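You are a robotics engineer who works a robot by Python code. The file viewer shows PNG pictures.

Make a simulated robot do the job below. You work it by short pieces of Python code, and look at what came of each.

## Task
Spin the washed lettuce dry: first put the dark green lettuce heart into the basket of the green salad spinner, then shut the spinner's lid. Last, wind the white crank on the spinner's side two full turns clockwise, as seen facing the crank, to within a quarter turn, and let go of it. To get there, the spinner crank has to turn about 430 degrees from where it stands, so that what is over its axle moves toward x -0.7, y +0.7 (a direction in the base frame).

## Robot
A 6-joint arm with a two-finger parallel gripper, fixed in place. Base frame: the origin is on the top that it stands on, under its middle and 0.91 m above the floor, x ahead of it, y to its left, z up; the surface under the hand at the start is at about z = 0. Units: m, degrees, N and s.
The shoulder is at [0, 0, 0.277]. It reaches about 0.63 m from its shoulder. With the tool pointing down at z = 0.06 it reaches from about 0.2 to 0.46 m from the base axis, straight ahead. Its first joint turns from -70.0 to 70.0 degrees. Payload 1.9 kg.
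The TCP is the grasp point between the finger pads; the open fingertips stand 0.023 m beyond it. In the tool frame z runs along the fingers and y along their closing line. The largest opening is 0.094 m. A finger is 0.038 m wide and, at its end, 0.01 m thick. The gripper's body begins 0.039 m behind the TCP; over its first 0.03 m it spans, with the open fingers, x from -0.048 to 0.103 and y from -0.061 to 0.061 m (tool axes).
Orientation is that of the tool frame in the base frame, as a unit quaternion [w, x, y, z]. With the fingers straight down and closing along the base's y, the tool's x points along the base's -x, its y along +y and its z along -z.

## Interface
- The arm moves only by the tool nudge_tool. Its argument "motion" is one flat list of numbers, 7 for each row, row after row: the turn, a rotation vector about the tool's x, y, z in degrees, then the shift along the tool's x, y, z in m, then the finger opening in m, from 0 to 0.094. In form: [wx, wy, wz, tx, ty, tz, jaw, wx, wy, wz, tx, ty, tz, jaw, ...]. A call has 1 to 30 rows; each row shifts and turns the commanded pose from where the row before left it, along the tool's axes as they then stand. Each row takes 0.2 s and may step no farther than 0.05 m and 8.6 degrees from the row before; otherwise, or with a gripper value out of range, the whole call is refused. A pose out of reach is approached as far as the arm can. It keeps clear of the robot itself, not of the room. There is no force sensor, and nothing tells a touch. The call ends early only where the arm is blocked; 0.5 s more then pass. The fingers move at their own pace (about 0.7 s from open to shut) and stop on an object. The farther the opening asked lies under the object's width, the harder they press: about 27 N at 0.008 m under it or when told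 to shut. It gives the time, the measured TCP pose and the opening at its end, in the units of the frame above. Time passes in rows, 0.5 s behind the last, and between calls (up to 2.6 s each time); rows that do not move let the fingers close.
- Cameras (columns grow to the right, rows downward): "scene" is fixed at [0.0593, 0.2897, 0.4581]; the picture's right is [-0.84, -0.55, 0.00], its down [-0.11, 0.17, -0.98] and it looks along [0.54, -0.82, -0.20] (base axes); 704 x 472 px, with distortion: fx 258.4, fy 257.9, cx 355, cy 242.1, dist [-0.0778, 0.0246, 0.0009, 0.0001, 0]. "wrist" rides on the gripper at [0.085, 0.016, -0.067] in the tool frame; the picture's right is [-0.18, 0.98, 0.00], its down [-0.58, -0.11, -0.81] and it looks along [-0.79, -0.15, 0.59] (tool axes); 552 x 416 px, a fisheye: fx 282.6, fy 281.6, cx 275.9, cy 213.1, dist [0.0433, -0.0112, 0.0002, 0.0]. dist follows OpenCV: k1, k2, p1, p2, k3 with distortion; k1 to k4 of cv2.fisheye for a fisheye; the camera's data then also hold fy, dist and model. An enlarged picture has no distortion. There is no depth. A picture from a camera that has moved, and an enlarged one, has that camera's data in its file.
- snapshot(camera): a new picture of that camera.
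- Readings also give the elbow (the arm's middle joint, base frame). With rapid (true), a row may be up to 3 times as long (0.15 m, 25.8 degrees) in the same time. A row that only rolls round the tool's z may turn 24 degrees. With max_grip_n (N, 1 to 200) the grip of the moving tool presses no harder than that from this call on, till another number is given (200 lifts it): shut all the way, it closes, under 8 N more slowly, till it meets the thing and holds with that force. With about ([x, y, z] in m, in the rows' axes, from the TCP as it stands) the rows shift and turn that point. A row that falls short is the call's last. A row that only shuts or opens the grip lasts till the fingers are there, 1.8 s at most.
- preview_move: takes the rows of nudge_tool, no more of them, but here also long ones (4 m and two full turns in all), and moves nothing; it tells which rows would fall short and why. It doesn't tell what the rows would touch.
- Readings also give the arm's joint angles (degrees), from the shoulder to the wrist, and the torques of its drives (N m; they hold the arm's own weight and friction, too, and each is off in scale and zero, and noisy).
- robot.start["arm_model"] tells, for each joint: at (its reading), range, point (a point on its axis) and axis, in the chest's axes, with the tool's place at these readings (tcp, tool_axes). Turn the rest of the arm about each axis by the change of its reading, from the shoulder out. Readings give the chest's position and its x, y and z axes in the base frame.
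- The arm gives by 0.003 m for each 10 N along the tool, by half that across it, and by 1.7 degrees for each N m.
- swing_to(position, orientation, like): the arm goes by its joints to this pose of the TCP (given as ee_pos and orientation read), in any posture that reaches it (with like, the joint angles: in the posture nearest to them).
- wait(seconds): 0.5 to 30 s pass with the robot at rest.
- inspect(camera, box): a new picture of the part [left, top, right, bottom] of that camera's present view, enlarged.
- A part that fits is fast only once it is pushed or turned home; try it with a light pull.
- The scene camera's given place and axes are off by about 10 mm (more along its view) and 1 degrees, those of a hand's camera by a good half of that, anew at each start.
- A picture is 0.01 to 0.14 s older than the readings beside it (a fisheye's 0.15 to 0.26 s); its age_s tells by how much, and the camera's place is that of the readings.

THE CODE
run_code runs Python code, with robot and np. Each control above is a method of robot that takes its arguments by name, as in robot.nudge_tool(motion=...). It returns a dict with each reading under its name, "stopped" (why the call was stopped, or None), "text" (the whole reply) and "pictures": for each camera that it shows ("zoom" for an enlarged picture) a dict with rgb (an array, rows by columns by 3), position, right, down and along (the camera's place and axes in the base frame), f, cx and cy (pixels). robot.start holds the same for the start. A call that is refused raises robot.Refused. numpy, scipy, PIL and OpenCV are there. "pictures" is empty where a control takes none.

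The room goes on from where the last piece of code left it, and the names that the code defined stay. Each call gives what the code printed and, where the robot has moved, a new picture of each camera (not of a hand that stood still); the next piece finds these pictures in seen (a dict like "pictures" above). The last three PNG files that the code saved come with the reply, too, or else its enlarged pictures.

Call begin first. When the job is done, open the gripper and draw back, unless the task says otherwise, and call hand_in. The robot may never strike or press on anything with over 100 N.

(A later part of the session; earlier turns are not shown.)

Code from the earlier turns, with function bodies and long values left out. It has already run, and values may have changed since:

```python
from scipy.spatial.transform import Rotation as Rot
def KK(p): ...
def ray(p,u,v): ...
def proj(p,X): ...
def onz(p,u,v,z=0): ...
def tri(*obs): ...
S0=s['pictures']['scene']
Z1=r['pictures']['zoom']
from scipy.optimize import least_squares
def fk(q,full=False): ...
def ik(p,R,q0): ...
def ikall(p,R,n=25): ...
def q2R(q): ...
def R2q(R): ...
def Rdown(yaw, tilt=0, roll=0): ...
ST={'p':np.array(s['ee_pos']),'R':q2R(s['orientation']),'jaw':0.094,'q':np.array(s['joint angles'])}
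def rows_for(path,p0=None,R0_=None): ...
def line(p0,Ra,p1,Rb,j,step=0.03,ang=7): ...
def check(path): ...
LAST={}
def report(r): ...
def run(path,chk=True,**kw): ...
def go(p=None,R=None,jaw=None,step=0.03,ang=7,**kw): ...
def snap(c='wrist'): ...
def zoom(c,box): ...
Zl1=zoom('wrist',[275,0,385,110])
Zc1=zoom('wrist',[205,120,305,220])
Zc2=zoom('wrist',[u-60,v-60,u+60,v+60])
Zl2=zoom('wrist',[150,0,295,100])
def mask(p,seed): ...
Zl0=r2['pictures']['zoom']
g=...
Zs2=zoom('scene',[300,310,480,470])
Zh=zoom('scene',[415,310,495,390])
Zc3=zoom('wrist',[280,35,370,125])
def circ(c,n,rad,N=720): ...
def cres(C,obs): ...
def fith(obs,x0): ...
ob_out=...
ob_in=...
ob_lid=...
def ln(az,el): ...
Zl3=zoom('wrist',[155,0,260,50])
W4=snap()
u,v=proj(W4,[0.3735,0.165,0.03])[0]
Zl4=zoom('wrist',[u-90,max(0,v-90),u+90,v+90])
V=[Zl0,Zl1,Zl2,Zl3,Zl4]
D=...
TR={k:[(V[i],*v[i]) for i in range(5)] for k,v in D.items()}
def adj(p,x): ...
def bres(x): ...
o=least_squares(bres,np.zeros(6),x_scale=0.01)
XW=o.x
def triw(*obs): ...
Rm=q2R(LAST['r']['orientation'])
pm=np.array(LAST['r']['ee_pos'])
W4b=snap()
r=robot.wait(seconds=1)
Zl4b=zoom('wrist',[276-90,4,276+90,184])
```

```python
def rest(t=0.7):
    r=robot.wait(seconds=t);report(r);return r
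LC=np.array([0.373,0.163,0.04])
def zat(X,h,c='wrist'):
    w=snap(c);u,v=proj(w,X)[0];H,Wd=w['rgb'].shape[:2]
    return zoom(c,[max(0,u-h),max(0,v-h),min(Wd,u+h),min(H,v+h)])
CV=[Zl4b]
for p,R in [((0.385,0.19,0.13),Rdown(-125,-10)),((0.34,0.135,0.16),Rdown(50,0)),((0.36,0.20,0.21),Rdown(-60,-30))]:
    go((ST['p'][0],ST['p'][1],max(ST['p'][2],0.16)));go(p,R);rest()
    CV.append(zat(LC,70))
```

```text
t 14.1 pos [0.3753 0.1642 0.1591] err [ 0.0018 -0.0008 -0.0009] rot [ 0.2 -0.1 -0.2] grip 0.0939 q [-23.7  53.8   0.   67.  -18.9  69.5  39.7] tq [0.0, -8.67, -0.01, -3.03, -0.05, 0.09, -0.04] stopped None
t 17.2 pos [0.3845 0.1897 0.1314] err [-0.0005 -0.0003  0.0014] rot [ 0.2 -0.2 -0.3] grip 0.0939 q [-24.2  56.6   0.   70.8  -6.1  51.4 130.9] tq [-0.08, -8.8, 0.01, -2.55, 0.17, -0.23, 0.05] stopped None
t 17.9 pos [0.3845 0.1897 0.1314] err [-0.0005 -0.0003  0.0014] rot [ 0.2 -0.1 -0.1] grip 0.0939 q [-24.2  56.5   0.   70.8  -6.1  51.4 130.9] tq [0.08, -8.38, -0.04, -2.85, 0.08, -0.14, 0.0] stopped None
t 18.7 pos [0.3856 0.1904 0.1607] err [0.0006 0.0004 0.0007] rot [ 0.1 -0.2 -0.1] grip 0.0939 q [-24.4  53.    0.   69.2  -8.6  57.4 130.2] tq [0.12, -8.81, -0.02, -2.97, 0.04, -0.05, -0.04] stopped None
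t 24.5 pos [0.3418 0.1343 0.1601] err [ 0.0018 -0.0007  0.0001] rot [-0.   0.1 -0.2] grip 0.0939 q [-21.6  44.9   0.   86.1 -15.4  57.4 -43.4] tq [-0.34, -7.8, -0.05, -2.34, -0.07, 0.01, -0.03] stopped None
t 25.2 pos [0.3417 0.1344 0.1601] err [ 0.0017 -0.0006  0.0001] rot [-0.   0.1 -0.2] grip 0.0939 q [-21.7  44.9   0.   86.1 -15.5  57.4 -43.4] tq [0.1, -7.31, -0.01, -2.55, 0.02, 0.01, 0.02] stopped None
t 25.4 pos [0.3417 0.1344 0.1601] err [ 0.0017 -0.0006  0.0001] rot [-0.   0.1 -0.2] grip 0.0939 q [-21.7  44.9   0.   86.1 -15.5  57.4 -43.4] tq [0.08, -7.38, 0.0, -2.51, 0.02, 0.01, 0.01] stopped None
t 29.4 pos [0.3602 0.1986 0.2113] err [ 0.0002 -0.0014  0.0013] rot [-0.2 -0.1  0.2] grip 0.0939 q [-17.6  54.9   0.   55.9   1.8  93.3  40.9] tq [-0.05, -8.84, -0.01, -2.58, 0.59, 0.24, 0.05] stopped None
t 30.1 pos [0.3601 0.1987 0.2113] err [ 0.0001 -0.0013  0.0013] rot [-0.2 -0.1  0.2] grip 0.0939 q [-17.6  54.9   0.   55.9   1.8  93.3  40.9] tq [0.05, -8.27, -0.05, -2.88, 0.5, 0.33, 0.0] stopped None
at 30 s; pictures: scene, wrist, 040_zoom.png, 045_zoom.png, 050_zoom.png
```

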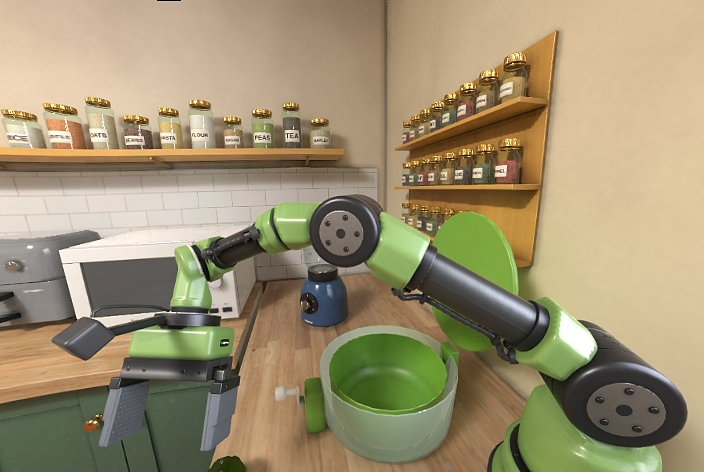

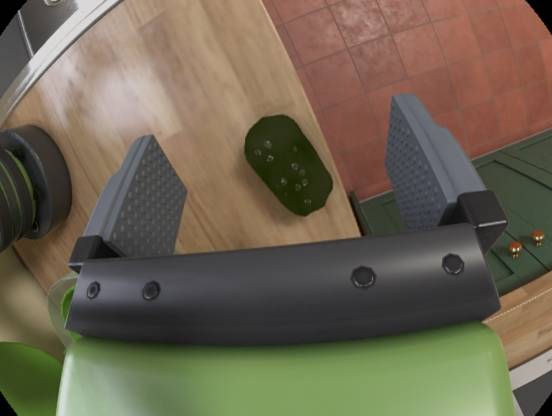

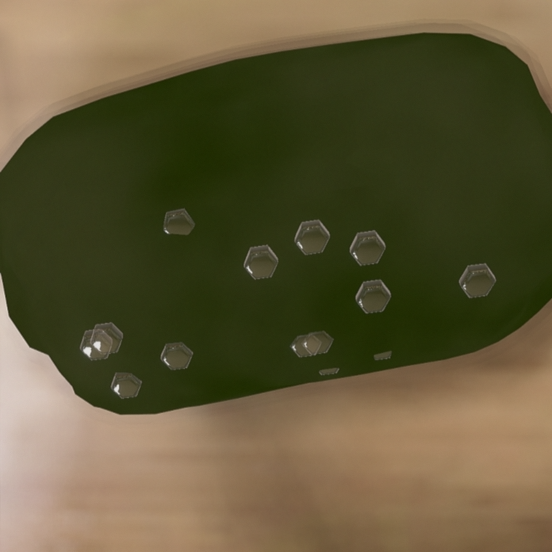

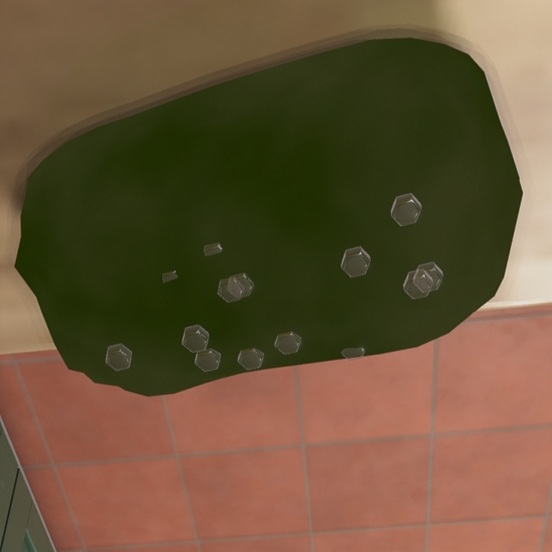

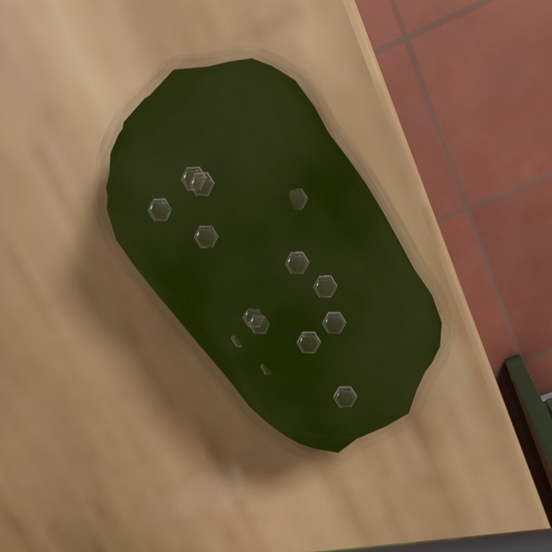

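```python
V=[Zl0]+CV
D={'A':[(402,339),(290,489),(477,281),(118,357),(345,397)],
'B':[(437,219),(147,199),(126,385),(406,209),(159,209)],
'C':[(437,247),(201,266),(177,356),(356,261),(206,237)],
'E':[(445,287),(299,340),(261,262),(288,343),(297,262)],
'F':[(441,302),(318,375),(312,237),(250,358),(325,286)],
'G':[(428,315),(311,415),(367,247),(208,359),(334,322)],
'H':[(416,313),(277,430),(373,296),(195,338),(308,342)],
'I':[(398,284),(194,396),(328,372),(212,249),(236,341)],
'J':[(395,304),(217,437),(383,355),(169,276),(266,370)]}
TR={k:[(V[i],*v[i]) for i in range(5)] for k,v in D.items()}
o=least_squares(bres,np.zeros(6),x_scale=0.01);XW=o.x;print(XW[:3],np.degrees(XW[3:]),(bres(np.zeros(6))**2).sum(),(o.fun**2).sum())
for k,obs in TR.items(): print(k,triw(*obs))
views=[(Zl0,mask(Zl0,(420,190))),(CV[2],mask(CV[2],(270,150))),(CV[3],mask(CV[3],(240,130)))]
ok=np.ones(len(g),bool)
for p,m in views:
    uv=proj(adj(p,XW),g).round().astype(int);ins=(uv[:,0]>=0)&(uv[:,0]<m.shape[1])&(uv[:,1]>=0)&(uv[:,1]<m.shape[0])
    o=np.zeros(len(g),bool);o[ins]=m[uv[ins,1],uv[ins,0]]>0;ok&=o
P=g[ok];P=P[P[:,2]<0.047];c=P.mean(0);print(c,P.min(0),P.max(0))
w,Vv=np.linalg.eigh(np.cov(P[:,:2].T));print(np.degrees(np.arctan2(Vv[1,1],Vv[0,1])))
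for z in np.arange(0,0.047,0.006):
    Q=P[np.abs(P[:,2]-z)<1e-4]
    if len(Q): e=(Q[:,:2]-c[:2])@Vv;print(round(z,3),e.min(0),e.max(0))
```

```text
[0.0011 0.008  0.0078] [ 0.7012 -0.6134  1.1425] 244.35427224112132 23.50341261574604
A (array([0.4003, 0.1422, 0.0582]), [0.0001, 0.0005, 0.0003, 0.0002, 0.0002])
B (array([0.3405, 0.1694, 0.0539]), [0.0004, 0.0001, 0.0002, 0.0004, 0.0002])
C (array([0.3534, 0.1678, 0.0566]), [0.0003, 0.0003, 0.0002, 0.0004, 0.0003])
E (array([0.3765, 0.1696, 0.0558]), [0.0002, 0.0005, 0.0003, 0.0004, 0.0002])
F (array([0.3853, 0.1663, 0.0546]), [0.0004, 0.0004, 0.0003, 0.0004, 0.0001])
G (array([0.3907, 0.1587, 0.0553]), [0.0, 0.0004, 0.0002, 0.0003, 0.0001])
H (array([0.3864, 0.1523, 0.0582]), [0.0003, 0.0003, 0.0001, 0.0002, 0.0002])
I (array([0.3695, 0.1447, 0.0547]), [0.0003, 0.0005, 0.0003, 0.0003, 0.0003])
J (array([0.3793, 0.141 , 0.0562]), [0.0006, 0.0006, 0.0002, 0.0002, 0.0001])
[0.3747 0.1603 0.0227] [0.322 0.114 0.   ] [0.428 0.208 0.046]
144.52584451724758
0.0 [-0.0286 -0.0645] [0.0228 0.0501]
0.006 [-0.0289 -0.0633] [0.0251 0.0522]
0.012 [-0.0293 -0.0612] [0.0274 0.0538]
0.018 [-0.0298 -0.0589] [0.0297 0.0555]
0.024 [-0.0303 -0.0566] [0.0318 0.0571]
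0.03 [-0.03   -0.0545] [0.0325 0.0566]
0.036 [-0.0275 -0.0522] [0.0309 0.0559]
0.042 [-0.0256 -0.0494] [0.029  0.0552]
at 30 s; pictures: none, as the robot has not moved
```

```python
w=snap();Rm=q2R(LAST['r']['orientation']);pm=np.array(LAST['r']['ee_pos'])
for sx in(1,-1):
  for sy in (-1,1):
    X=pm+Rm@np.array([0.019*sx,0.047*sy,0.023]);print(sx,sy,proj(w,X),proj(adj(w,XW),X))
go((0.373,0.161,0.12),Rdown(-35.5))
go((0.373,0.161,0.034),step=0.015);rest()
```

```text
1 -1 [[154.2716 146.7301]] [[147.1128 129.8937]]
1 1 [[381.3263 111.4206]] [[384.0752  84.7293]]
-1 -1 [[188.7857 200.6974]] [[184.7785 189.102 ]]
-1 1 [[374.787  178.1174]] [[379.637 159.638]]
t 31.9 pos [0.3743 0.1608 0.1213] err [ 0.0013 -0.0002  0.0013] rot [0.  0.  0.2] grip 0.0939 q [-23.4  58.4   0.   69.  -16.8  61.5  42.2] tq [-0.22, -8.25, -0.05, -2.4, 0.02, -0.09, 0.05] stopped None
t 33.7 pos [0.3751 0.1603 0.035 ] err [ 0.0021 -0.0007  0.001 ] rot [-0.3 -0.  -0. ] grip 0.0939 q [-23.2  72.1   0.   64.9 -13.3  50.   45.6] tq [0.16, -9.04, -0.03, -2.2, 0.1, -0.1, 0.04] stopped None
t 34.4 pos [0.3749 0.1601 0.0355] err [ 0.0019 -0.0009  0.0015] rot [-0.1 -0.1  0. ] grip 0.0939 q [-23.2  72.    0.   65.1 -13.3  49.9  45.6] tq [0.05, -8.6, 0.01, -2.35, 0.03, 0.01, 0.0] stopped None
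at 34 s; pictures: scene, wrist
```

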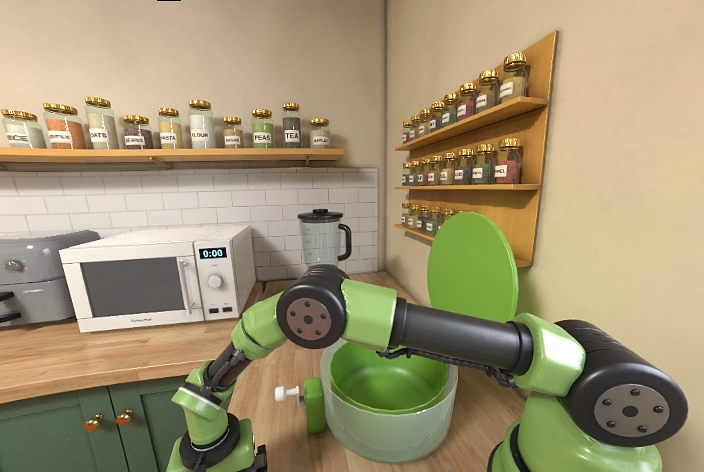

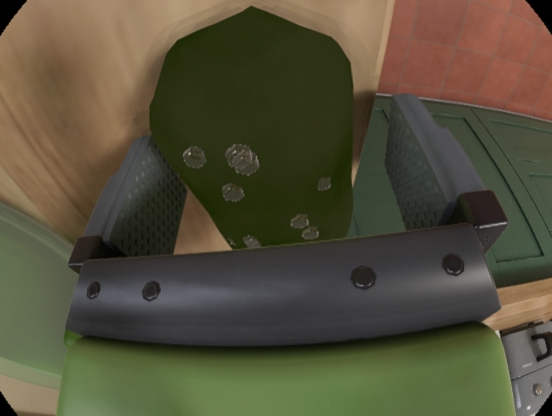

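```python
go(ST['p']+np.array([-0.001,-0.001,-0.002]))
go(jaw=0.0,max_grip_n=12);rest(1.0)
go(ST['p']+np.array([0,0,0.05]),step=0.015);rest()
```

```text
t 35.1 pos [0.3748 0.1597 0.0323] err [ 0.0028 -0.0003  0.0003] rot [-0.1 -0.1  0.2] grip 0.0939 q [-23.2  72.    0.   65.8 -13.1  49.1  45.8] tq [0.19, -8.95, -0.05, -2.12, 0.11, -0.1, 0.06] stopped None
t 37.4 pos [0.3747 0.1596 0.0323] err [ 0.0027 -0.0004  0.0003] rot [-0.2  0.1  0.1] grip 0.0594 q [-23.2  72.    0.   65.9 -13.1  49.1  45.8] tq [0.04, -8.55, -0.04, -2.39, 0.04, -0.01, 0.01] stopped None
t 38.4 pos [0.3747 0.1596 0.0323] err [ 0.0027 -0.0004  0.0003] rot [-0.2  0.1  0.1] grip 0.0594 q [-23.2  72.    0.   65.9 -13.1  49.1  45.8] tq [0.05, -8.52, 0.0, -2.34, 0.05, -0.02, 0.02] stopped None
t 39.9 pos [0.3729 0.1597 0.0837] err [ 0.0009 -0.0003  0.0017] rot [-0.1 -0.1  0.3] grip 0.0594 q [-23.3  63.7   0.   69.3 -14.8  54.9  44.2] tq [0.21, -9.38, -0.04, -2.76, 0.02, 0.08, -0.02] stopped None
t 40.6 pos [0.3729 0.1597 0.0842] err [ 0.0009 -0.0003  0.0022] rot [-0.1 -0.1  0.2] grip 0.0594 q [-23.3  63.6   0.   69.4 -14.8  55.   44.2] tq [0.07, -8.82, -0.04, -2.73, 0.05, -0.02, 0.01] stopped None
at 41 s; pictures: scene, wrist
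```

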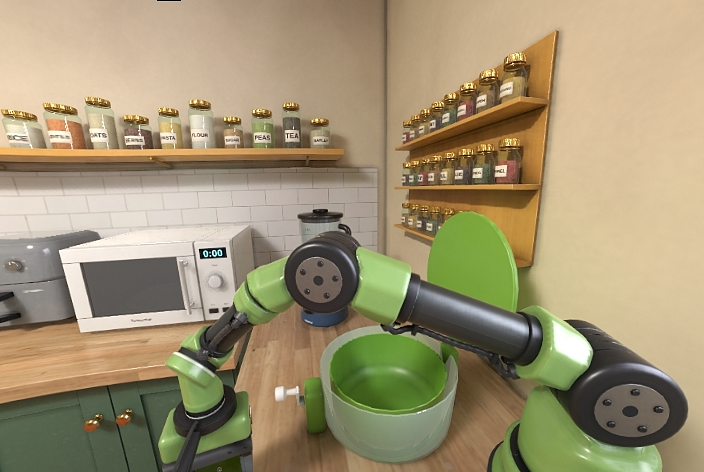

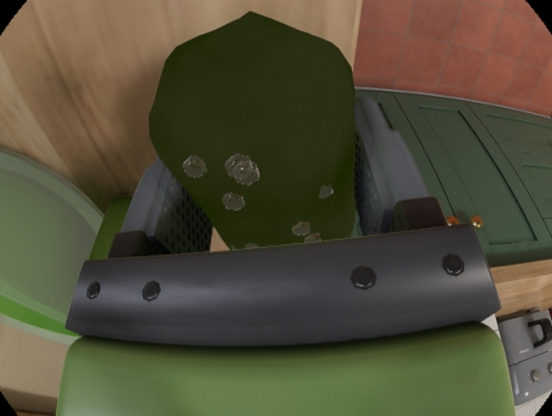

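```python
Z1a=adj(Z1,XW)
for nm,ob,x0 in (('out',ob_out,[0.26,-0.11,0.12,0.12]),('in',ob_in,[0.26,-0.11,0.12,0.10])):
    print(nm,fith([ob[0],(Z1a,ob[1][1])],x0))
ob_fl=[(Zs2,[(232,228),(250,205),(285,187),(335,180),(385,188),(425,208),(447,232)]),(Z1a,[(333,320),(335,340),(350,360),(370,370),(390,368)])]
print(fith(ob_fl,[0.255,-0.12,0.02,0.08]))
for z in (0,0.01,0.02,0.03):
    Pp=np.array([onz(Zs2,u,v,z) for u,v in ob_fl[0][1]]);print(z,np.linalg.norm(Pp[:,:2]-[0.255,-0.121],axis=1))
go((0.372,0.16,0.22))
go((0.27,-0.09,0.22),Rdown(-80,-8));rest()
```

```text
out (array([ 0.2464, -0.103 ,  0.1379,  0.1258]), np.float64(0.00298093236631133))
in (array([ 0.2441, -0.1008,  0.1309,  0.1068]), np.float64(0.0027870686900758343))
(array([ 0.2308, -0.0771,  0.0771,  0.0728]), np.float64(0.00472547744532051))
0 [0.0944 0.1017 0.1069 0.1125 0.1174 0.1182 0.1133]
0.01 [0.0881 0.0927 0.0956 0.1001 0.1057 0.1084 0.1055]
0.02 [0.0828 0.0844 0.0845 0.0877 0.0942 0.099  0.0984]
0.03 [0.0787 0.0769 0.0737 0.0753 0.083  0.0903 0.0923]
t 42.1 pos [0.3745 0.1598 0.2226] err [ 0.0025 -0.0002  0.0026] rot [-0.1 -0.1  0.2] grip 0.0594 q [-23.3  47.9   0.   61.1 -24.5  84.3  34.3] tq [0.55, -8.95, -0.01, -2.88, -0.01, 0.07, -0.03] stopped None
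t 44.7 pos [ 0.2718 -0.0886  0.2211] err [0.0018 0.0014 0.0011] rot [-0.1  0.2  0.2] grip 0.0594 q [ 22.1  24.6   0.  106.4  -8.7  62.7  35.7] tq [0.31, -5.49, -0.04, -2.91, 0.06, 0.22, 0.05] stopped None
t 45.4 pos [ 0.272  -0.0886  0.2211] err [0.002  0.0014 0.0011] rot [-0.1  0.2  0.2] grip 0.0594 q [ 22.1  24.6   0.  106.3  -8.7  62.8  35.7] tq [0.01, -5.94, -0.05, -2.67, 0.16, 0.13, 0.0] stopped None
at 45 s; pictures: scene, wrist
```

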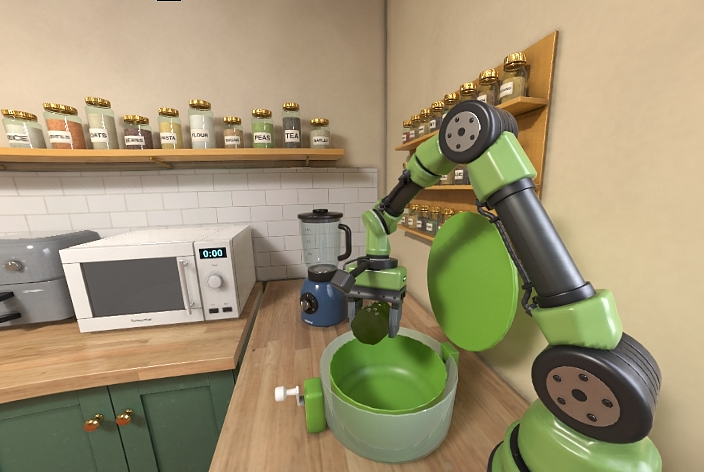

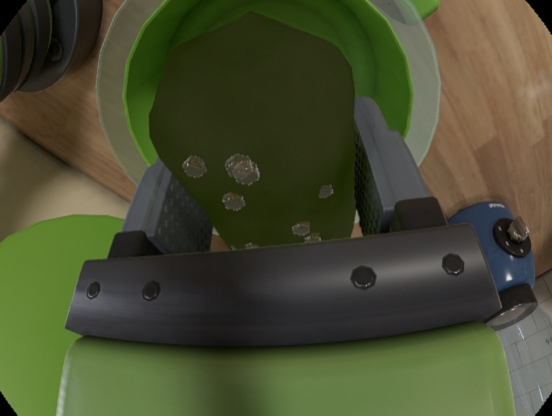

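```python
W5=snap();W5a=adj(W5,XW)
o5=[(97,80),(101,45),(115,15),(102,125),(118,170),(133,195),(415,10),(432,40),(440,85),(436,130),(421,165)]
i5=[(124,90),(128,55),(145,22),(165,2),(130,130),(146,163),(370,2),(395,35),(410,75),(412,105),(405,140)]
def cres2(c,n,rad,obs):
    # signed: hit the circle's plane, radial miss scaled to ray distance
    out=[];n=np.array(n,float)
    for p,pts in obs:
        for u,v in pts:
            o_,r_=ray(p,u,v);X=o_+r_*((c-o_)@n)/(r_@n);d=X-c;dn=np.linalg.norm(d);tg=np.cross(n,d/dn);m=np.cross(tg,r_);m/=np.linalg.norm(m)
            out.append((dn-rad)*abs(m@(d/dn)))
    return np.array(out)
def jf(x):
    xs=x[8:14];Sa=adj(Zs2,xs);up=[0,0,1]
    a=cres2(np.array([x[0],x[1],x[2]]),up,x[3],[(Sa,ob_out[0][1]),(Z1a,ob_out[1][1]),(W5a,o5)])
    b=cres2(np.array([x[0],x[1],x[4]]),up,x[5],[(Sa,ob_in[0][1]),(Z1a,ob_in[1][1]),(W5a,i5)])
    c_=cres2(np.array([x[0],x[1],x[6]]),up,x[7],[(Sa,ob_fl[0][1]),(Z1a,ob_fl[1][1])])
    return np.r_[a/0.001,b/0.001,c_/0.004,xs[:3]/0.01,xs[3:]/0.017]
o=least_squares(jf,np.r_[0.25,-0.11,0.13,0.13,0.12,0.11,0.02,0.08,np.zeros(6)],x_scale=0.01);print(o.x[:8],o.x[8:11],np.degrees(o.x[11:]),(o.fun**2).mean())
XS=o.x[8:14]
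print(fith([(Z1a,ob_out[1][1]),(W5a,o5)],[0.26,-0.11,0.12,0.12]),fith([(Z1a,ob_in[1][1]),(W5a,i5)],[0.26,-0.11,0.12,0.10]))
print('bowl foot', [np.linalg.norm(onz(adj(Zs2,XS),u,v,0)[:2]-o.x[:2]) for u,v in [(370,449),(310,443),(440,435)]])
```

```text
[ 0.2604 -0.1202  0.1111  0.1331  0.1     0.1138  0.0219  0.0726] [-0.0033  0.0121  0.0072] [-0.0991 -0.3542  0.2587] 4.336263725218073
(array([ 0.2599, -0.1187,  0.1141,  0.1316]), np.float64(0.0032106952442844637)) (array([ 0.2602, -0.1206,  0.0981,  0.1142]), np.float64(0.0026066459362582553))
bowl foot [np.float64(0.12302959233767052), np.float64(0.12323001343980723), np.float64(0.12474587484446178)]
at 45 s; pictures: none, as the robot has not moved
```

```python
go((0.260,-0.134,0.20),Rdown(-80,-3))
go((0.260,-0.134,0.10),step=0.02)
go((0.260,-0.134,0.066),step=0.01);rest()
Wp=snap();zoom('scene',[300,280,480,470])
```

```text
t 46.4 pos [ 0.2624 -0.1347  0.2009] err [ 0.0024 -0.0007  0.0009] rot [ 0.  -0.2  0.2] grip 0.0594 q [ 28.4  27.2   0.  108.  -11.   54.2  34.8] tq [0.26, -6.14, -0.01, -2.28, -0.02, -0.05, 0.06] stopped None
t 48.0 pos [ 0.2607 -0.1327  0.1006] err [0.0007 0.0013 0.0006] rot [ 0.  -0.2  0.2] grip 0.0594 q [ 28.5  44.3   0.  112.8  -1.4  28.6  38.8] tq [0.11, -6.23, -0.03, -1.39, 0.15, -0.05, 0.03] stopped None
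t 49.2 pos [ 0.2606 -0.1339  0.067 ] err [0.0006 0.0001 0.001 ] rot [ 0.  -0.2  0.2] grip 0.0594 q [ 28.5  51.    0.  111.9   2.   22.   38.7] tq [0.05, -6.46, -0.01, -1.35, 0.14, -0.05, -0.02] stopped None
t 49.9 pos [ 0.2604 -0.1338  0.0668] err [0.0004 0.0002 0.0008] rot [ 0.  -0.2  0.2] grip 0.0594 q [ 28.5  51.    0.  111.9   2.   21.9  38.7] tq [0.06, -6.94, -0.03, -1.39, 0.04, 0.05, 0.01] stopped None
at 50 s; pictures: scene, wrist, 073_zoom.png
```

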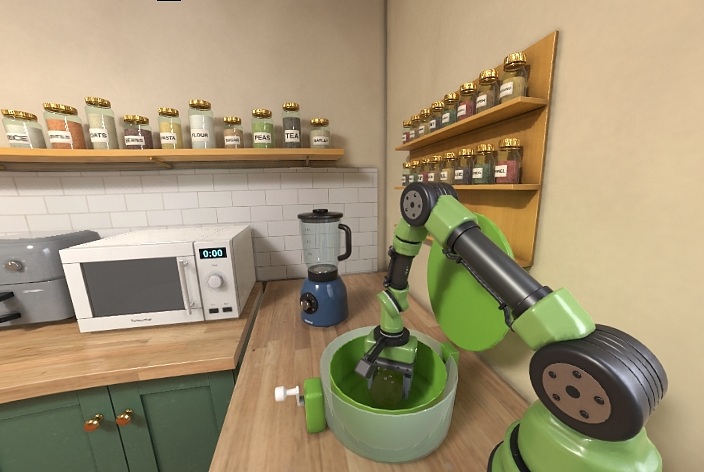

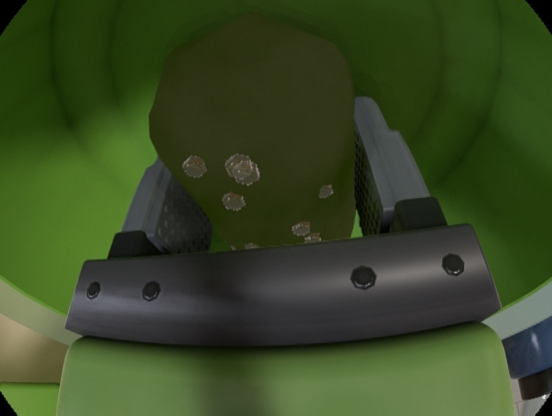

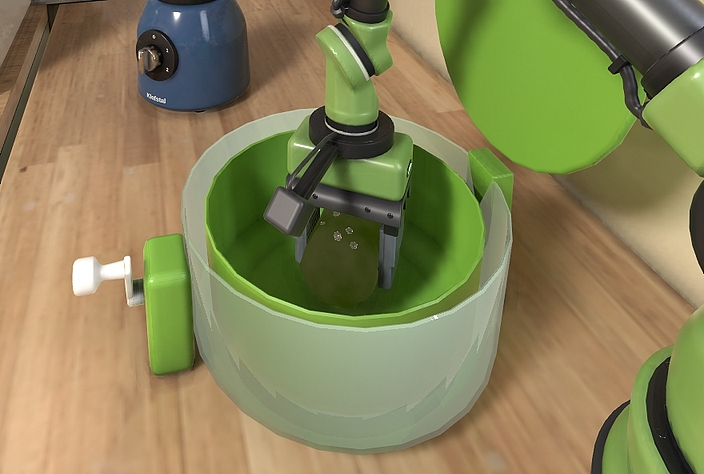

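```python
base=LAST['r']['joint torques'][1]
for k in range(6):
    go(ST['p']-np.array([0,0,0.004]));r=rest(0.6)
    if r['joint torques'][1]-base>0.6: print('touch');break
```

```text
t 50.6 pos [ 0.2616 -0.1332  0.0635] err [0.0016 0.0008 0.0015] rot [ 0.  -0.2  0.1] grip 0.0594 q [ 28.5  51.9   0.  111.7   2.5  21.2  38.6] tq [0.08, -6.68, -0.03, -1.48, 0.11, -0.05, -0.03] stopped None
t 51.2 pos [ 0.2617 -0.1332  0.0637] err [0.0017 0.0008 0.0017] rot [ 0.  -0.2  0.2] grip 0.0594 q [ 28.5  51.9   0.  111.7   2.5  21.2  38.6] tq [0.12, -7.03, 0.0, -1.33, 0.02, 0.05, 0.01] stopped None
t 51.8 pos [ 0.2609 -0.1336  0.0577] err [ 0.0009  0.0004 -0.0003] rot [ 0.  -0.2  0.1] grip 0.0594 q [ 28.5  52.8   0.  111.4   3.   20.4  38.5] tq [0.07, -6.5, -0.02, -1.47, 0.12, -0.04, -0.03] stopped None
t 52.4 pos [ 0.2609 -0.1336  0.0575] err [ 0.0009  0.0004 -0.0005] rot [ 0.  -0.2  0.2] grip 0.0594 q [ 28.5  52.8   0.  111.4   3.   20.4  38.5] tq [0.09, -6.95, -0.07, -1.29, 0.04, 0.04, 0.01] stopped None
t 53.2 pos [ 0.2631 -0.134   0.0547] err [0.0031 0.     0.0007] rot [ 0.  -0.2  0.2] grip 0.0594 q [ 28.6  53.6   0.  110.9   3.2  20.   38.4] tq [0.04, -6.49, -0.01, -1.23, 0.13, -0.06, 0.01] stopped None
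t 53.8 pos [ 0.2629 -0.1337  0.0543] err [0.0029 0.0003 0.0003] rot [ 0.  -0.2  0.2] grip 0.0594 q [ 28.6  53.7   0.  111.    3.3  19.9  38.4] tq [0.06, -7.08, -0.03, -1.29, 0.04, 0.06, 0.01] stopped None
t 54.6 pos [ 0.2624 -0.1348  0.0503] err [ 0.0024 -0.0008  0.0003] rot [ 0.  -0.2  0.2] grip 0.0594 q [ 28.6  54.5   0.  110.8   3.8  19.2  38.2] tq [0.12, -6.54, 0.0, -1.44, 0.13, -0.06, -0.03] stopped None
t 55.2 pos [ 0.2623 -0.1347  0.0501] err [ 0.0023 -0.0007  0.0001] rot [ 0.  -0.2  0.2] grip 0.0594 q [ 28.6  54.5   0.  110.8   3.8  19.2  38.2] tq [0.07, -7.0, 0.0, -1.24, 0.03, 0.05, 0.02] stopped None
t 55.9 pos [ 0.2615 -0.1339  0.0467] err [0.0015 0.0001 0.0007] rot [ 0.  -0.2  0.1] grip 0.0594 q [ 28.6  55.2   0.  110.5   4.2  18.7  38.1] tq [0.03, -6.12, -0.05, -1.19, -0.05, -0.09, 0.06] stopped None
t 56.5 pos [ 0.2615 -0.1339  0.0467] err [0.0015 0.0001 0.0007] rot [ 0.  -0.2  0.2] grip 0.0594 q [ 28.6  55.2   0.  110.5   4.1  18.7  38.2] tq [0.09, -6.22, -0.02, -1.0, 0.05, 0.04, 0.0] stopped None
touch
at 56 s; pictures: scene, wrist
```

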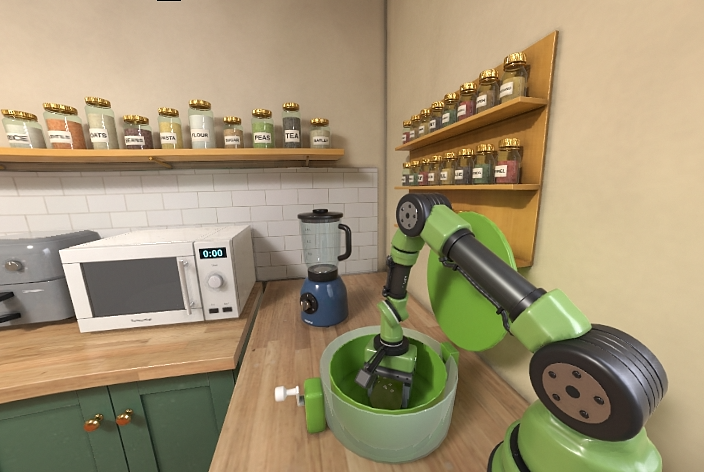

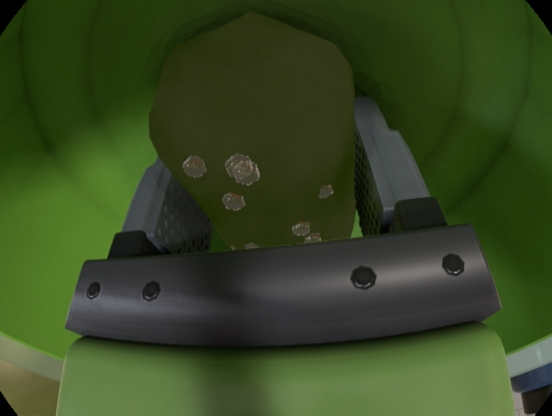

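```python
go(jaw=0.09);rest()
go((0.260,-0.134,0.20),step=0.02);rest()
W6=snap()
go((0.29,-0.10,0.30),Rdown(-135,0),jaw=0.094);rest()
W7=snap()
```

```text
t 57.0 pos [ 0.2621 -0.1347  0.0476] err [ 0.0021 -0.0007  0.0016] rot [ 0.  -0.2  0.1] grip 0.0895 q [ 28.6  55.5   0.  110.5   4.3  18.5  38.1] tq [0.07, -6.48, -0.05, -1.24, 0.09, 0.01, -0.01] stopped None
t 57.7 pos [ 0.2622 -0.1347  0.0477] err [ 0.0022 -0.0007  0.0017] rot [ 0.  -0.2  0.2] grip 0.0895 q [ 28.6  55.4   0.  110.5   4.3  18.5  38.1] tq [0.05, -6.75, -0.06, -1.11, 0.03, 0.04, 0.01] stopped None
t 59.9 pos [ 0.2617 -0.1343  0.2   ] err [ 0.0017 -0.0003  0.    ] rot [ 0.  -0.2  0.2] grip 0.0895 q [ 28.4  27.3   0.  108.4 -10.9  53.8  34.9] tq [0.1, -6.2, 0.0, -2.61, -0.02, 0.11, -0.03] stopped None
t 60.6 pos [ 0.2617 -0.1343  0.2001] err [ 0.0017 -0.0003  0.0001] rot [ 0.  -0.2  0.2] grip 0.0895 q [ 28.5  27.3   0.  108.4 -10.8  53.8  34.9] tq [0.07, -5.67, -0.01, -2.34, 0.07, 0.01, 0.01] stopped None
t 62.7 pos [ 0.2901 -0.0996  0.3005] err [0.0001 0.0004 0.0005] rot [-0.4 -0.  -0.1] grip 0.0936 q [ 18.7  19.3   0.   90.2 -24.3  83.6  92.4] tq [-0.11, -5.73, -0.04, -3.19, -0.02, 0.03, 0.05] stopped None
t 63.4 pos [ 0.2901 -0.0997  0.3003] err [0.0001 0.0003 0.0003] rot [-0.4 -0.  -0.1] grip 0.0936 q [ 18.7  19.3   0.   90.2 -24.3  83.5  92.3] tq [0.08, -5.56, -0.06, -2.95, 0.04, -0.02, 0.0] stopped None
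at 63 s; pictures: scene, wrist
```

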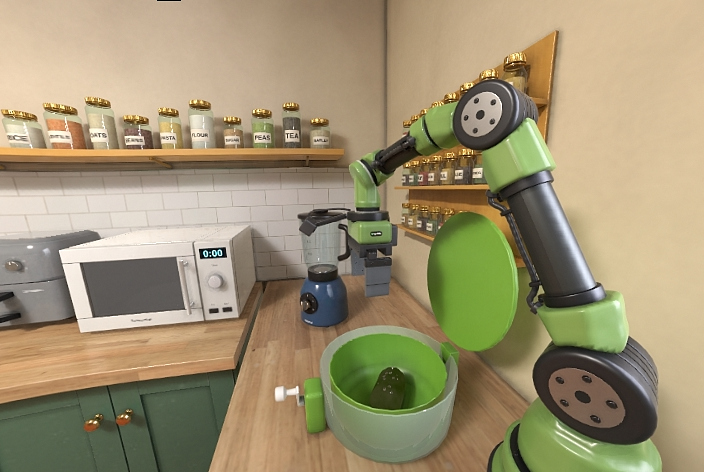

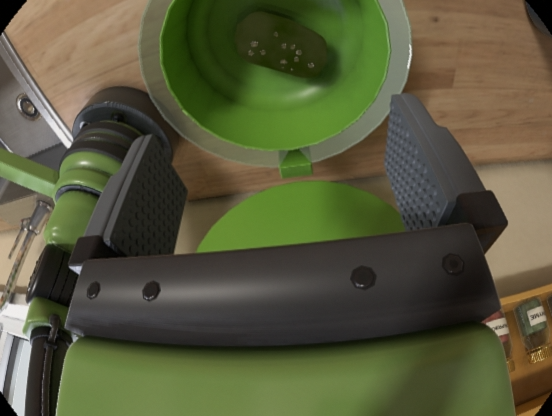

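```python
A=np.array([1,1,0])/2**.5;Tt=np.array([-1,1,0])/2**.5;UP=np.array([0,0,1.])
def at(p): p=np.array(p);return np.array([p@A,p@Tt,p[2]])
def ba(a,t,z): return a*A+t*Tt+z*UP
Zh7=zoom('wrist',[255,130,335,210]);Zh7a=adj(Zh7,XW)
S0a=adj(S0,XS);W7a=adj(W7,XW)
print('wall foot',at(onz(S0a,385,272)),at(onz(S0a,500,380)),at(onz(W7a,500,160)),at(onz(W7a,215,197)))
print('bowl',at([0.260,-0.120,0]),'knob',at([0.4,0.035,0.08]))
ob_lid2=[(S0a,ob_lid[0][1]),(Z1a,ob_lid[1][1]),(W7a,[(198,250),(220,220),(255,195),(300,181),(335,181),(370,192),(392,210)]),(W5a,[(0,241),(25,227),(60,216),(95,214),(122,220)])]
o=least_squares(lambda x:cres2(x[:3],ln(x[4],x[5]),x[3],ob_lid2),[0.14,-0.23,0.27,0.13,0.78,0.2],x_scale=[.01,.01,.01,.01,.1,.1]);print(o.x,at(o.x[:3]),np.degrees(o.x[4:]),np.sqrt((o.fun**2).mean()))
Zsl=zoom('scene',[400,120,580,370])
```

```text
wall foot [-0.1712 -1.114  -0.    ] [-0.1882 -0.2753  0.    ] [-0.1951 -0.6945  0.    ] [-0.192  -0.0853  0.    ]
bowl [ 0.099  -0.2687  0.    ] knob [ 0.3076 -0.2581  0.08  ]
[ 0.1514 -0.2217  0.2699  0.1309  0.812   0.1017] [-0.0497 -0.2639  0.2699] [46.5269  5.8287] 0.0023186857474194224
at 63 s; pictures: 095_zoom.png, 096_zoom.png
```

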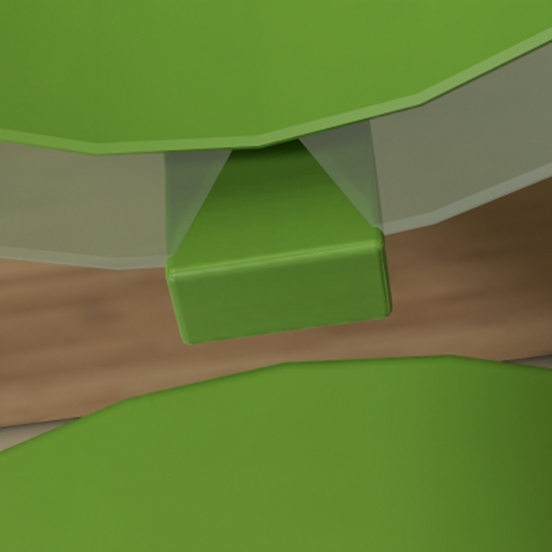

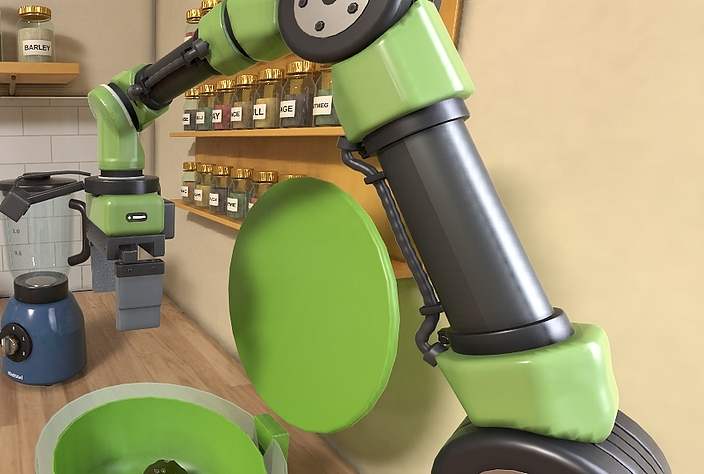

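```python
def onplane(p,u,v,n,d):
    o_,r_=ray(p,u,v);return o_+r_*(d-o_@n)/(r_@n)
print([at(onplane(S0a,u,v,A,-0.18)) for u,v in [(557,32),(531,265),(546,103),(538,188)]])
Zha=adj(Zh,XS)
print('block',at(tri((Zha,324,254),(Zh7a,170,273))[0]),tri((Zha,324,254),(Zh7a,170,273))[1],at(tri((Zha,369,245),(Zh7a,187,343))[0]),at(tri((Zha,264,190),(Zh7a,380,235))[0]),at(tri((Zha,307,183),(Zh7a,390,315))[0]))
for p,R in [(ba(0.02,-0.20,0.47),Rdown(-45,0)),(ba(0.03,-0.24,0.47),Rdown(-45,-20)),(ba(-0.02,-0.265,0.46),Rdown(-45,0)),(ba(-0.06,-0.265,0.39),Rdown(-45,0))]:
    print(p);
    for q in ikall(np.array(p),R,12): print('   ',q.round(0))
```

```text
[array([-0.18  , -0.2376,  0.7071]), array([-0.18  , -0.2335,  0.2991]), array([-0.18  , -0.243 ,  0.5967]), array([-0.18  , -0.2401,  0.4469])]
block [-0.0304 -0.2497  0.1167] [0.0005, 0.0005] [-0.0481 -0.2495  0.118 ] [-0.0292 -0.2888  0.1171] [-0.0475 -0.2884  0.1185]
[ 0.1556 -0.1273  0.47  ]
    [ 39.   0.   0.  67. -61. 149. -56.]
    [  39.    0.    0.   67. -119. -149. -113.]
[ 0.1909 -0.1485  0.47  ]
[ 0.1732 -0.2015  0.46  ]
    [ 49.  16.   0.  49. -66. 155. -70.]
    [  49.   16.    0.   49. -114. -155. -119.]
[ 0.145  -0.2298  0.39  ]
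    [ 58.  10.   0.  78. -37. 112. -49.]
    [  58.   10.    0.   78. -143. -112. -156.]
at 63 s; pictures: none, as the robot has not moved
```

```python
go((0.24,-0.09,0.44),Rdown(-90,0))
go(ba(0.0,-0.17,0.465),Rdown(-25,0),step=0.02);rest()
W8=snap()
```

```text
t 65.5 pos [ 0.2417 -0.0897  0.4407] err [0.0017 0.0003 0.0007] rot [-0.1 -0.2 -0.3] grip 0.0936 q [ 20.4  10.1   0.   63.6 -49.9 134.4  19.9] tq [0.2, -4.04, -0.04, -3.03, -0.03, 0.09, -0.03] stopped None
t 68.1 pos [ 0.121  -0.1196  0.4655] err [0.0008 0.0006 0.0005] rot [-0.  -0.2  0. ] grip 0.0936 q [ 44.7  -7.5   0.   75.9 -57.8 145.2 -77.6] tq [0.53, -2.83, -0.05, -2.54, -0.07, 0.09, -0.03] stopped None
t 68.8 pos [ 0.1209 -0.1196  0.4655] err [0.0007 0.0006 0.0005] rot [-0.  -0.1 -0.1] grip 0.0936 q [ 44.7  -7.5   0.   75.9 -57.9 145.3 -77.6] tq [0.04, -2.29, -0.06, -2.66, 0.02, -0.02, 0.02] stopped None
at 69 s; pictures: scene, wrist
```

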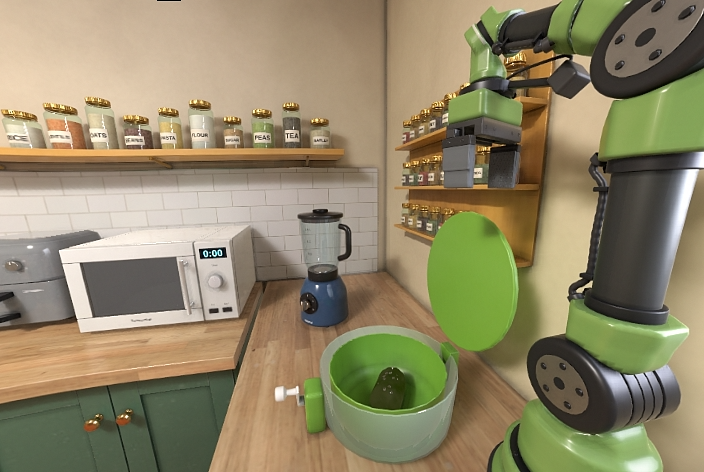

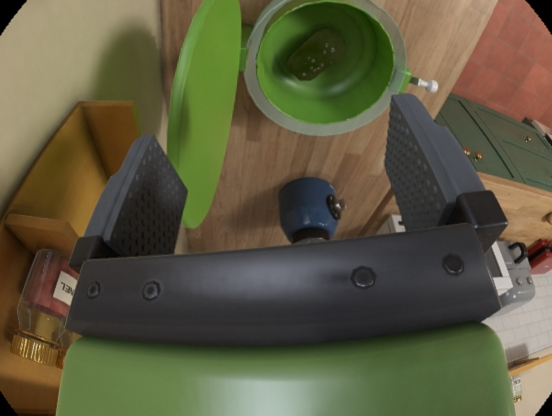

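```python
go(ba(-0.045,-0.165,0.465),Rdown(0,0),step=0.015);rest()
W9=snap();Z9=zoom('wrist',[90,0,330,260])
```

```text
t 70.1 pos [ 0.0866 -0.1486  0.4652] err [ 0.0017 -0.0001  0.0002] rot [ 0.1 -0.1  0.1] grip 0.0936 q [  60.1   -7.2    0.    75.6  -57.9  145.4 -118.1] tq [0.14, -2.18, -0.05, -2.79, -0.07, -0.07, -0.03] stopped None
t 70.8 pos [ 0.0866 -0.1486  0.4653] err [ 0.0017 -0.0001  0.0003] rot [-0.  -0.1  0. ] grip 0.0936 q [  60.    -7.2    0.    75.6  -57.9  145.4 -118. ] tq [0.02, -2.47, -0.06, -2.61, 0.0, -0.01, 0.03] stopped None
at 71 s; pictures: scene, wrist, 105_zoom.png
```

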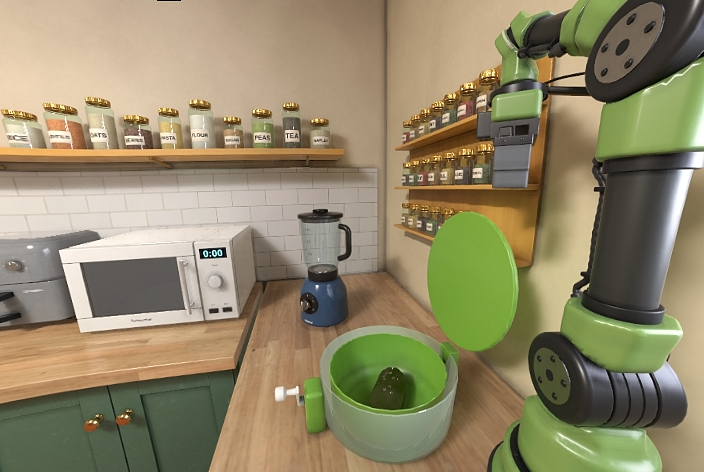

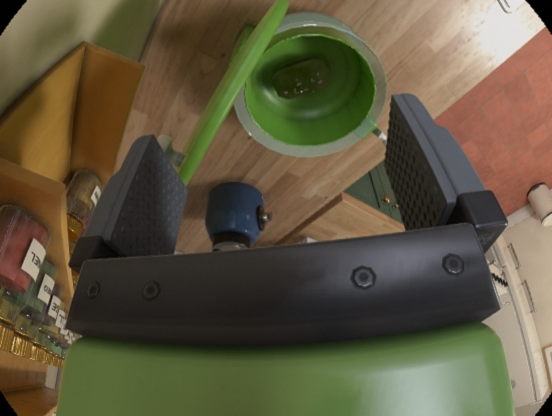

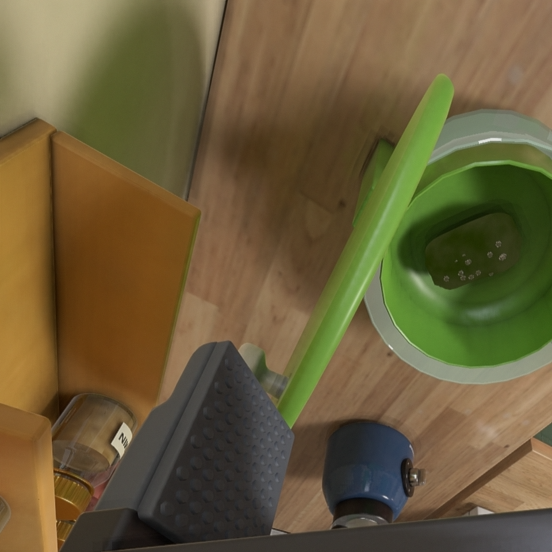

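```python
go(ba(-0.06,-0.17,0.465),Rdown(-24,0),step=0.015);rest()
W10=snap();Z10=zat(ba(-0.075,-0.268,0.37),50)
Z9a=adj(Z9,XW)
print('shelf corner',at(onplane(Z9a,200,210,Tt,-0.236)),at(onplane(Z9a,53,131,Tt,-0.236)),at(onplane(Z9a,50,420,Tt,-0.236)))
```

```text
t 72.2 pos [ 0.0783 -0.1621  0.4673] err [0.0005 0.0005 0.0023] rot [-0.  -0.1 -0.1] grip 0.0936 q [ 64.5  -5.2   0.   73.7 -57.8 145.3 -98.3] tq [0.41, -2.42, -0.03, -2.75, 0.01, -0.07, 0.05] stopped None
t 72.9 pos [ 0.0783 -0.1621  0.4673] err [0.0005 0.0005 0.0023] rot [-0.  -0.1 -0.1] grip 0.0936 q [ 64.5  -5.2   0.   73.7 -57.8 145.2 -98.3] tq [0.04, -2.73, 0.0, -2.58, 0.01, -0.01, -0.01] stopped None
shelf corner [-0.1284 -0.236   0.3104] [-0.185  -0.236   0.3118] [-0.1279 -0.236   0.448 ]
at 73 s; pictures: scene, wrist, 111_zoom.png
```

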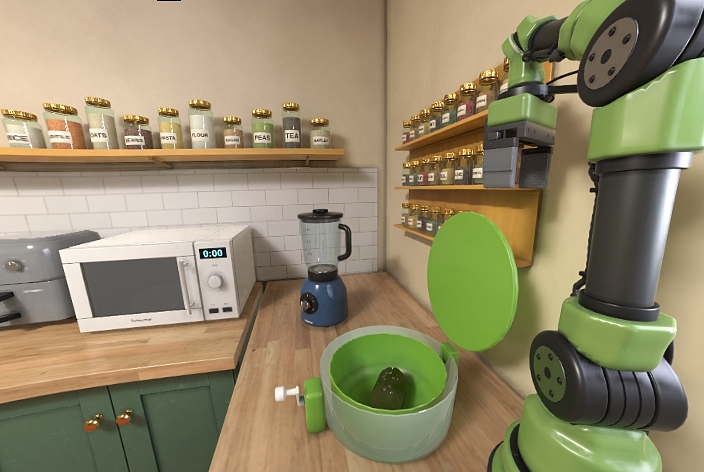

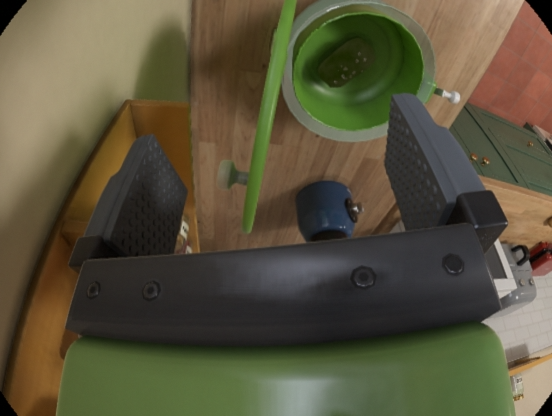

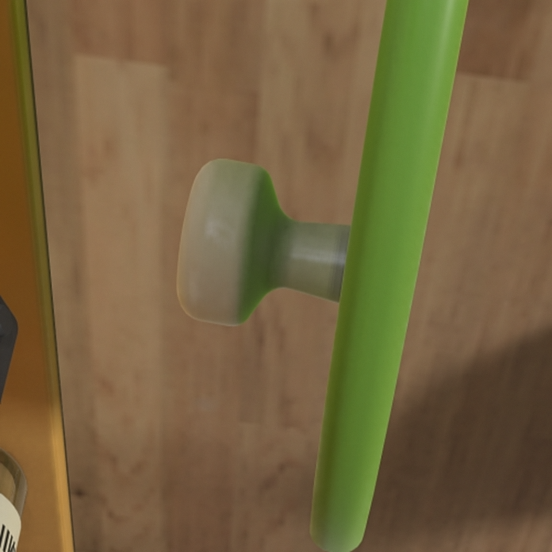

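```python
Z10a=adj(Z10,XW)
for nm,(u,v) in dict(end=(182,240),head_in=(268,248),base=(345,263),e1=(215,158),e2=(210,324),lidb=(352,200),lidf=(428,200)).items():
    print(nm,at(onplane(Z10a,u,v,Tt,-0.269)))
print(at(tri((Z10a,345,263),(Z9a,285,390))[0]))
HG=np.array([-0.043,0.128])
def lidpt(rho,h,th,t=-0.269):
    th=np.radians(th);return ba(HG[0]+rho*np.cos(th)-h*np.sin(th),t,HG[1]+rho*np.sin(th)+h*np.cos(th))
def Rt(zdir,xdir):
    z=np.array(zdir,float);z/=np.linalg.norm(z);x=np.array(xdir,float);x-=z*(x@z);x/=np.linalg.norm(x);return np.array([x,np.cross(z,x),z]).T
# fingers closing along the hinge axis, camera toward +a; lean>0: hand sits on the +a side
def Rk(lean,cam=1):
    l=np.radians(lean);return Rt(-(np.sin(l)*A+np.cos(l)*UP),cam*(np.cos(l)*A-np.sin(l)*UP))
for th,lean in [(96,0),(80,0),(60,0),(40,0),(20,0),(0,0),(40,20),(20,30),(0,40),(0,60)]:
    p=lidpt(0.245,0.026,th)
    print(th,lean,at(p),[q.round(0) for q in ikall(p,Rk(lean),10)])
```

```text
end [-0.0919 -0.269   0.3681]
head_in [-0.0785 -0.269   0.3679]
base [-0.0662 -0.269   0.3694]
e1 [-0.0887 -0.269   0.3487]
e2 [-0.0859 -0.269   0.3848]
lidb [-0.0658 -0.269   0.3551]
lidf [-0.0532 -0.269   0.3531]
[-0.0668 -0.2559  0.3816]
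96 0 [-0.0945 -0.269   0.3689] [array([ 64.,  13.,   0.,  80., -33., 105.,  38.]), array([  64.,   13.,    0.,   80., -147., -105.,  -76.])]
80 0 [-0.0261 -0.269   0.3738] [array([ 51.,  10.,   0.,  83., -33., 105.,  51.]), array([  51.,   10.,    0.,   83., -147., -105.,  -62.])]
60 0 [ 0.057  -0.269   0.3532] [array([ 33.,  11.,   0.,  88., -30.,  98.,  72.]), array([  33.,   11.,    0.,   88., -150.,  -98.,  -48.])]
40 0 [ 0.128  -0.269   0.3054] [array([ 20.,  17.,   0.,  92., -24.,  84.,  91.]), array([  20.,   17.,    0.,   92., -156.,  -84.,  -40.])]
20 0 [ 0.1783 -0.269   0.2362] [array([ 11.,  27.,   0.,  96., -18.,  66., 105.]), array([  11.,   27.,    0.,   96., -162.,  -66.,  -38.])]
0 0 [ 0.202 -0.269  0.154] [array([  8.,  40.,   0.,  99., -12.,  48., 114.])]
40 20 [ 0.128  -0.269   0.3054] [array([ 10.,  24.,   0.,  84., -48., 101.,  97.])]
20 30 [ 0.1783 -0.269   0.2362] [array([  1.,  41.,   0.,  78., -52., 101., 110.])]
0 40 [ 0.202 -0.269  0.154] [array([ -4.,  60.,   0.,  68., -57., 103., 116.])]
0 60 [ 0.202 -0.269  0.154] [array([ -7.,  74.,   0.,  48., -87., 139.,  94.]), array([  -7.,   74.,    0.,   48., -161., -139.,   20.])]
at 73 s; pictures: none, as the robot has not moved
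```

```python
def Rl(lean):
    l=np.radians(lean);return Rt(-(np.sin(l)*A+np.cos(l)*UP),Tt)
print(np.abs(Rl(0)-Rdown(-45)).max())
TL=-0.218
def lp(th,lean,off,rho=0.256): return lidpt(rho,-0.008-off,th,TL),Rl(lean)
q=ST['q']
for th,lean in [(96,0),(85,5),(70,20),(55,35),(40,45),(30,50),(20,55),(10,58)]:
    p,R=lp(th,lean,0);q,e=ik(p,R,q);print(th,lean,at(p),q.round(0),round(e,4))
p,R=lp(96,0,0.02);print(at(p))
go(ba(at(p)[0],TL,0.455),R,jaw=0.08,step=0.015);rest()
W11=snap()
```

```text
1.1102230246251565e-16
96 0 [-0.0618 -0.218   0.3834] [ 61.  -0.   0.  93. -34. 106. -49.] 0.0
85 5 [-0.0127 -0.218   0.3823] [ 45.  -2.   0.  95. -38. 105. -32.] 0.0
70 20 [ 0.0521 -0.218   0.3658] [ 18.   4.   0.  96. -53. 109.  -7.] 0.0
55 35 [ 0.1104 -0.218   0.3331] [  2.  18.   0.  92. -64. 117.   7.] 0.0
40 45 [ 0.1582 -0.218   0.2864] [ -7.  33.   0.  85. -69. 123.  14.] 0.0
30 50 [ 0.1827 -0.218   0.2491] [-10.  44.   0.  79. -70. 125.  17.] 0.0
20 55 [ 0.2003 -0.218   0.208 ] [-12.  55.   0.  72. -73. 128.  18.] 0.0
10 58 [ 0.2105 -0.218   0.1646] [-13.  65.   0.  65. -73. 128.  20.] 0.0
[-0.0419 -0.218   0.3855]
t 74.3 pos [ 0.1242 -0.1834  0.4557] err [-0.0003  0.0004  0.0007] rot [ 0.2  0.2 -0.2] grip 0.0797 q [ 55.5   3.3   0.   67.6 -54.5 140.7 -64.9] tq [-0.33, -3.37, 0.0, -2.48, 0.11, -0.09, 0.05] stopped None
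t 75.0 pos [ 0.1242 -0.1833  0.4557] err [-0.0003  0.0005  0.0007] rot [0.1 0.1 0.1] grip 0.0797 q [ 55.5   3.3   0.   67.6 -54.4 140.6 -64.9] tq [0.11, -3.76, -0.01, -2.68, 0.02, 0.02, -0.01] stopped None
at 75 s; pictures: scene, wrist
```

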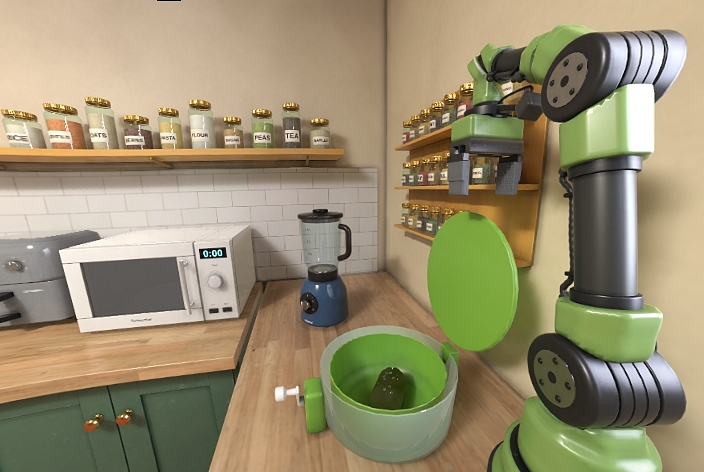

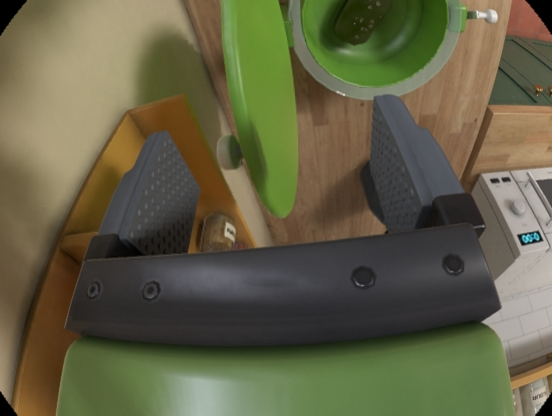

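```python
Z11=zat(ba(-0.075,-0.268,0.37),50);Z11a=adj(Z11,XW)
go(ba(-0.042,TL,0.42),step=0.012);rest()
Z12=zat(ba(-0.075,-0.25,0.385),70)
```

```text
t 76.1 pos [ 0.1255 -0.1835  0.4211] err [0.001  0.0003 0.0011] rot [0.1 0.1 0.1] grip 0.0797 q [ 55.4   0.3   0.   81.5 -42.  121.8 -52.4] tq [-0.22, -3.95, 0.0, -2.63, 0.12, -0.08, 0.05] stopped None
t 76.8 pos [ 0.1254 -0.1834  0.4211] err [0.0009 0.0004 0.0011] rot [0.1 0.1 0.1] grip 0.0797 q [ 55.4   0.3   0.   81.5 -42.  121.8 -52.4] tq [0.08, -3.39, -0.06, -2.96, 0.0, 0.02, 0.0] stopped None
at 77 s; pictures: scene, wrist, 118_zoom.png, 122_zoom.png
```

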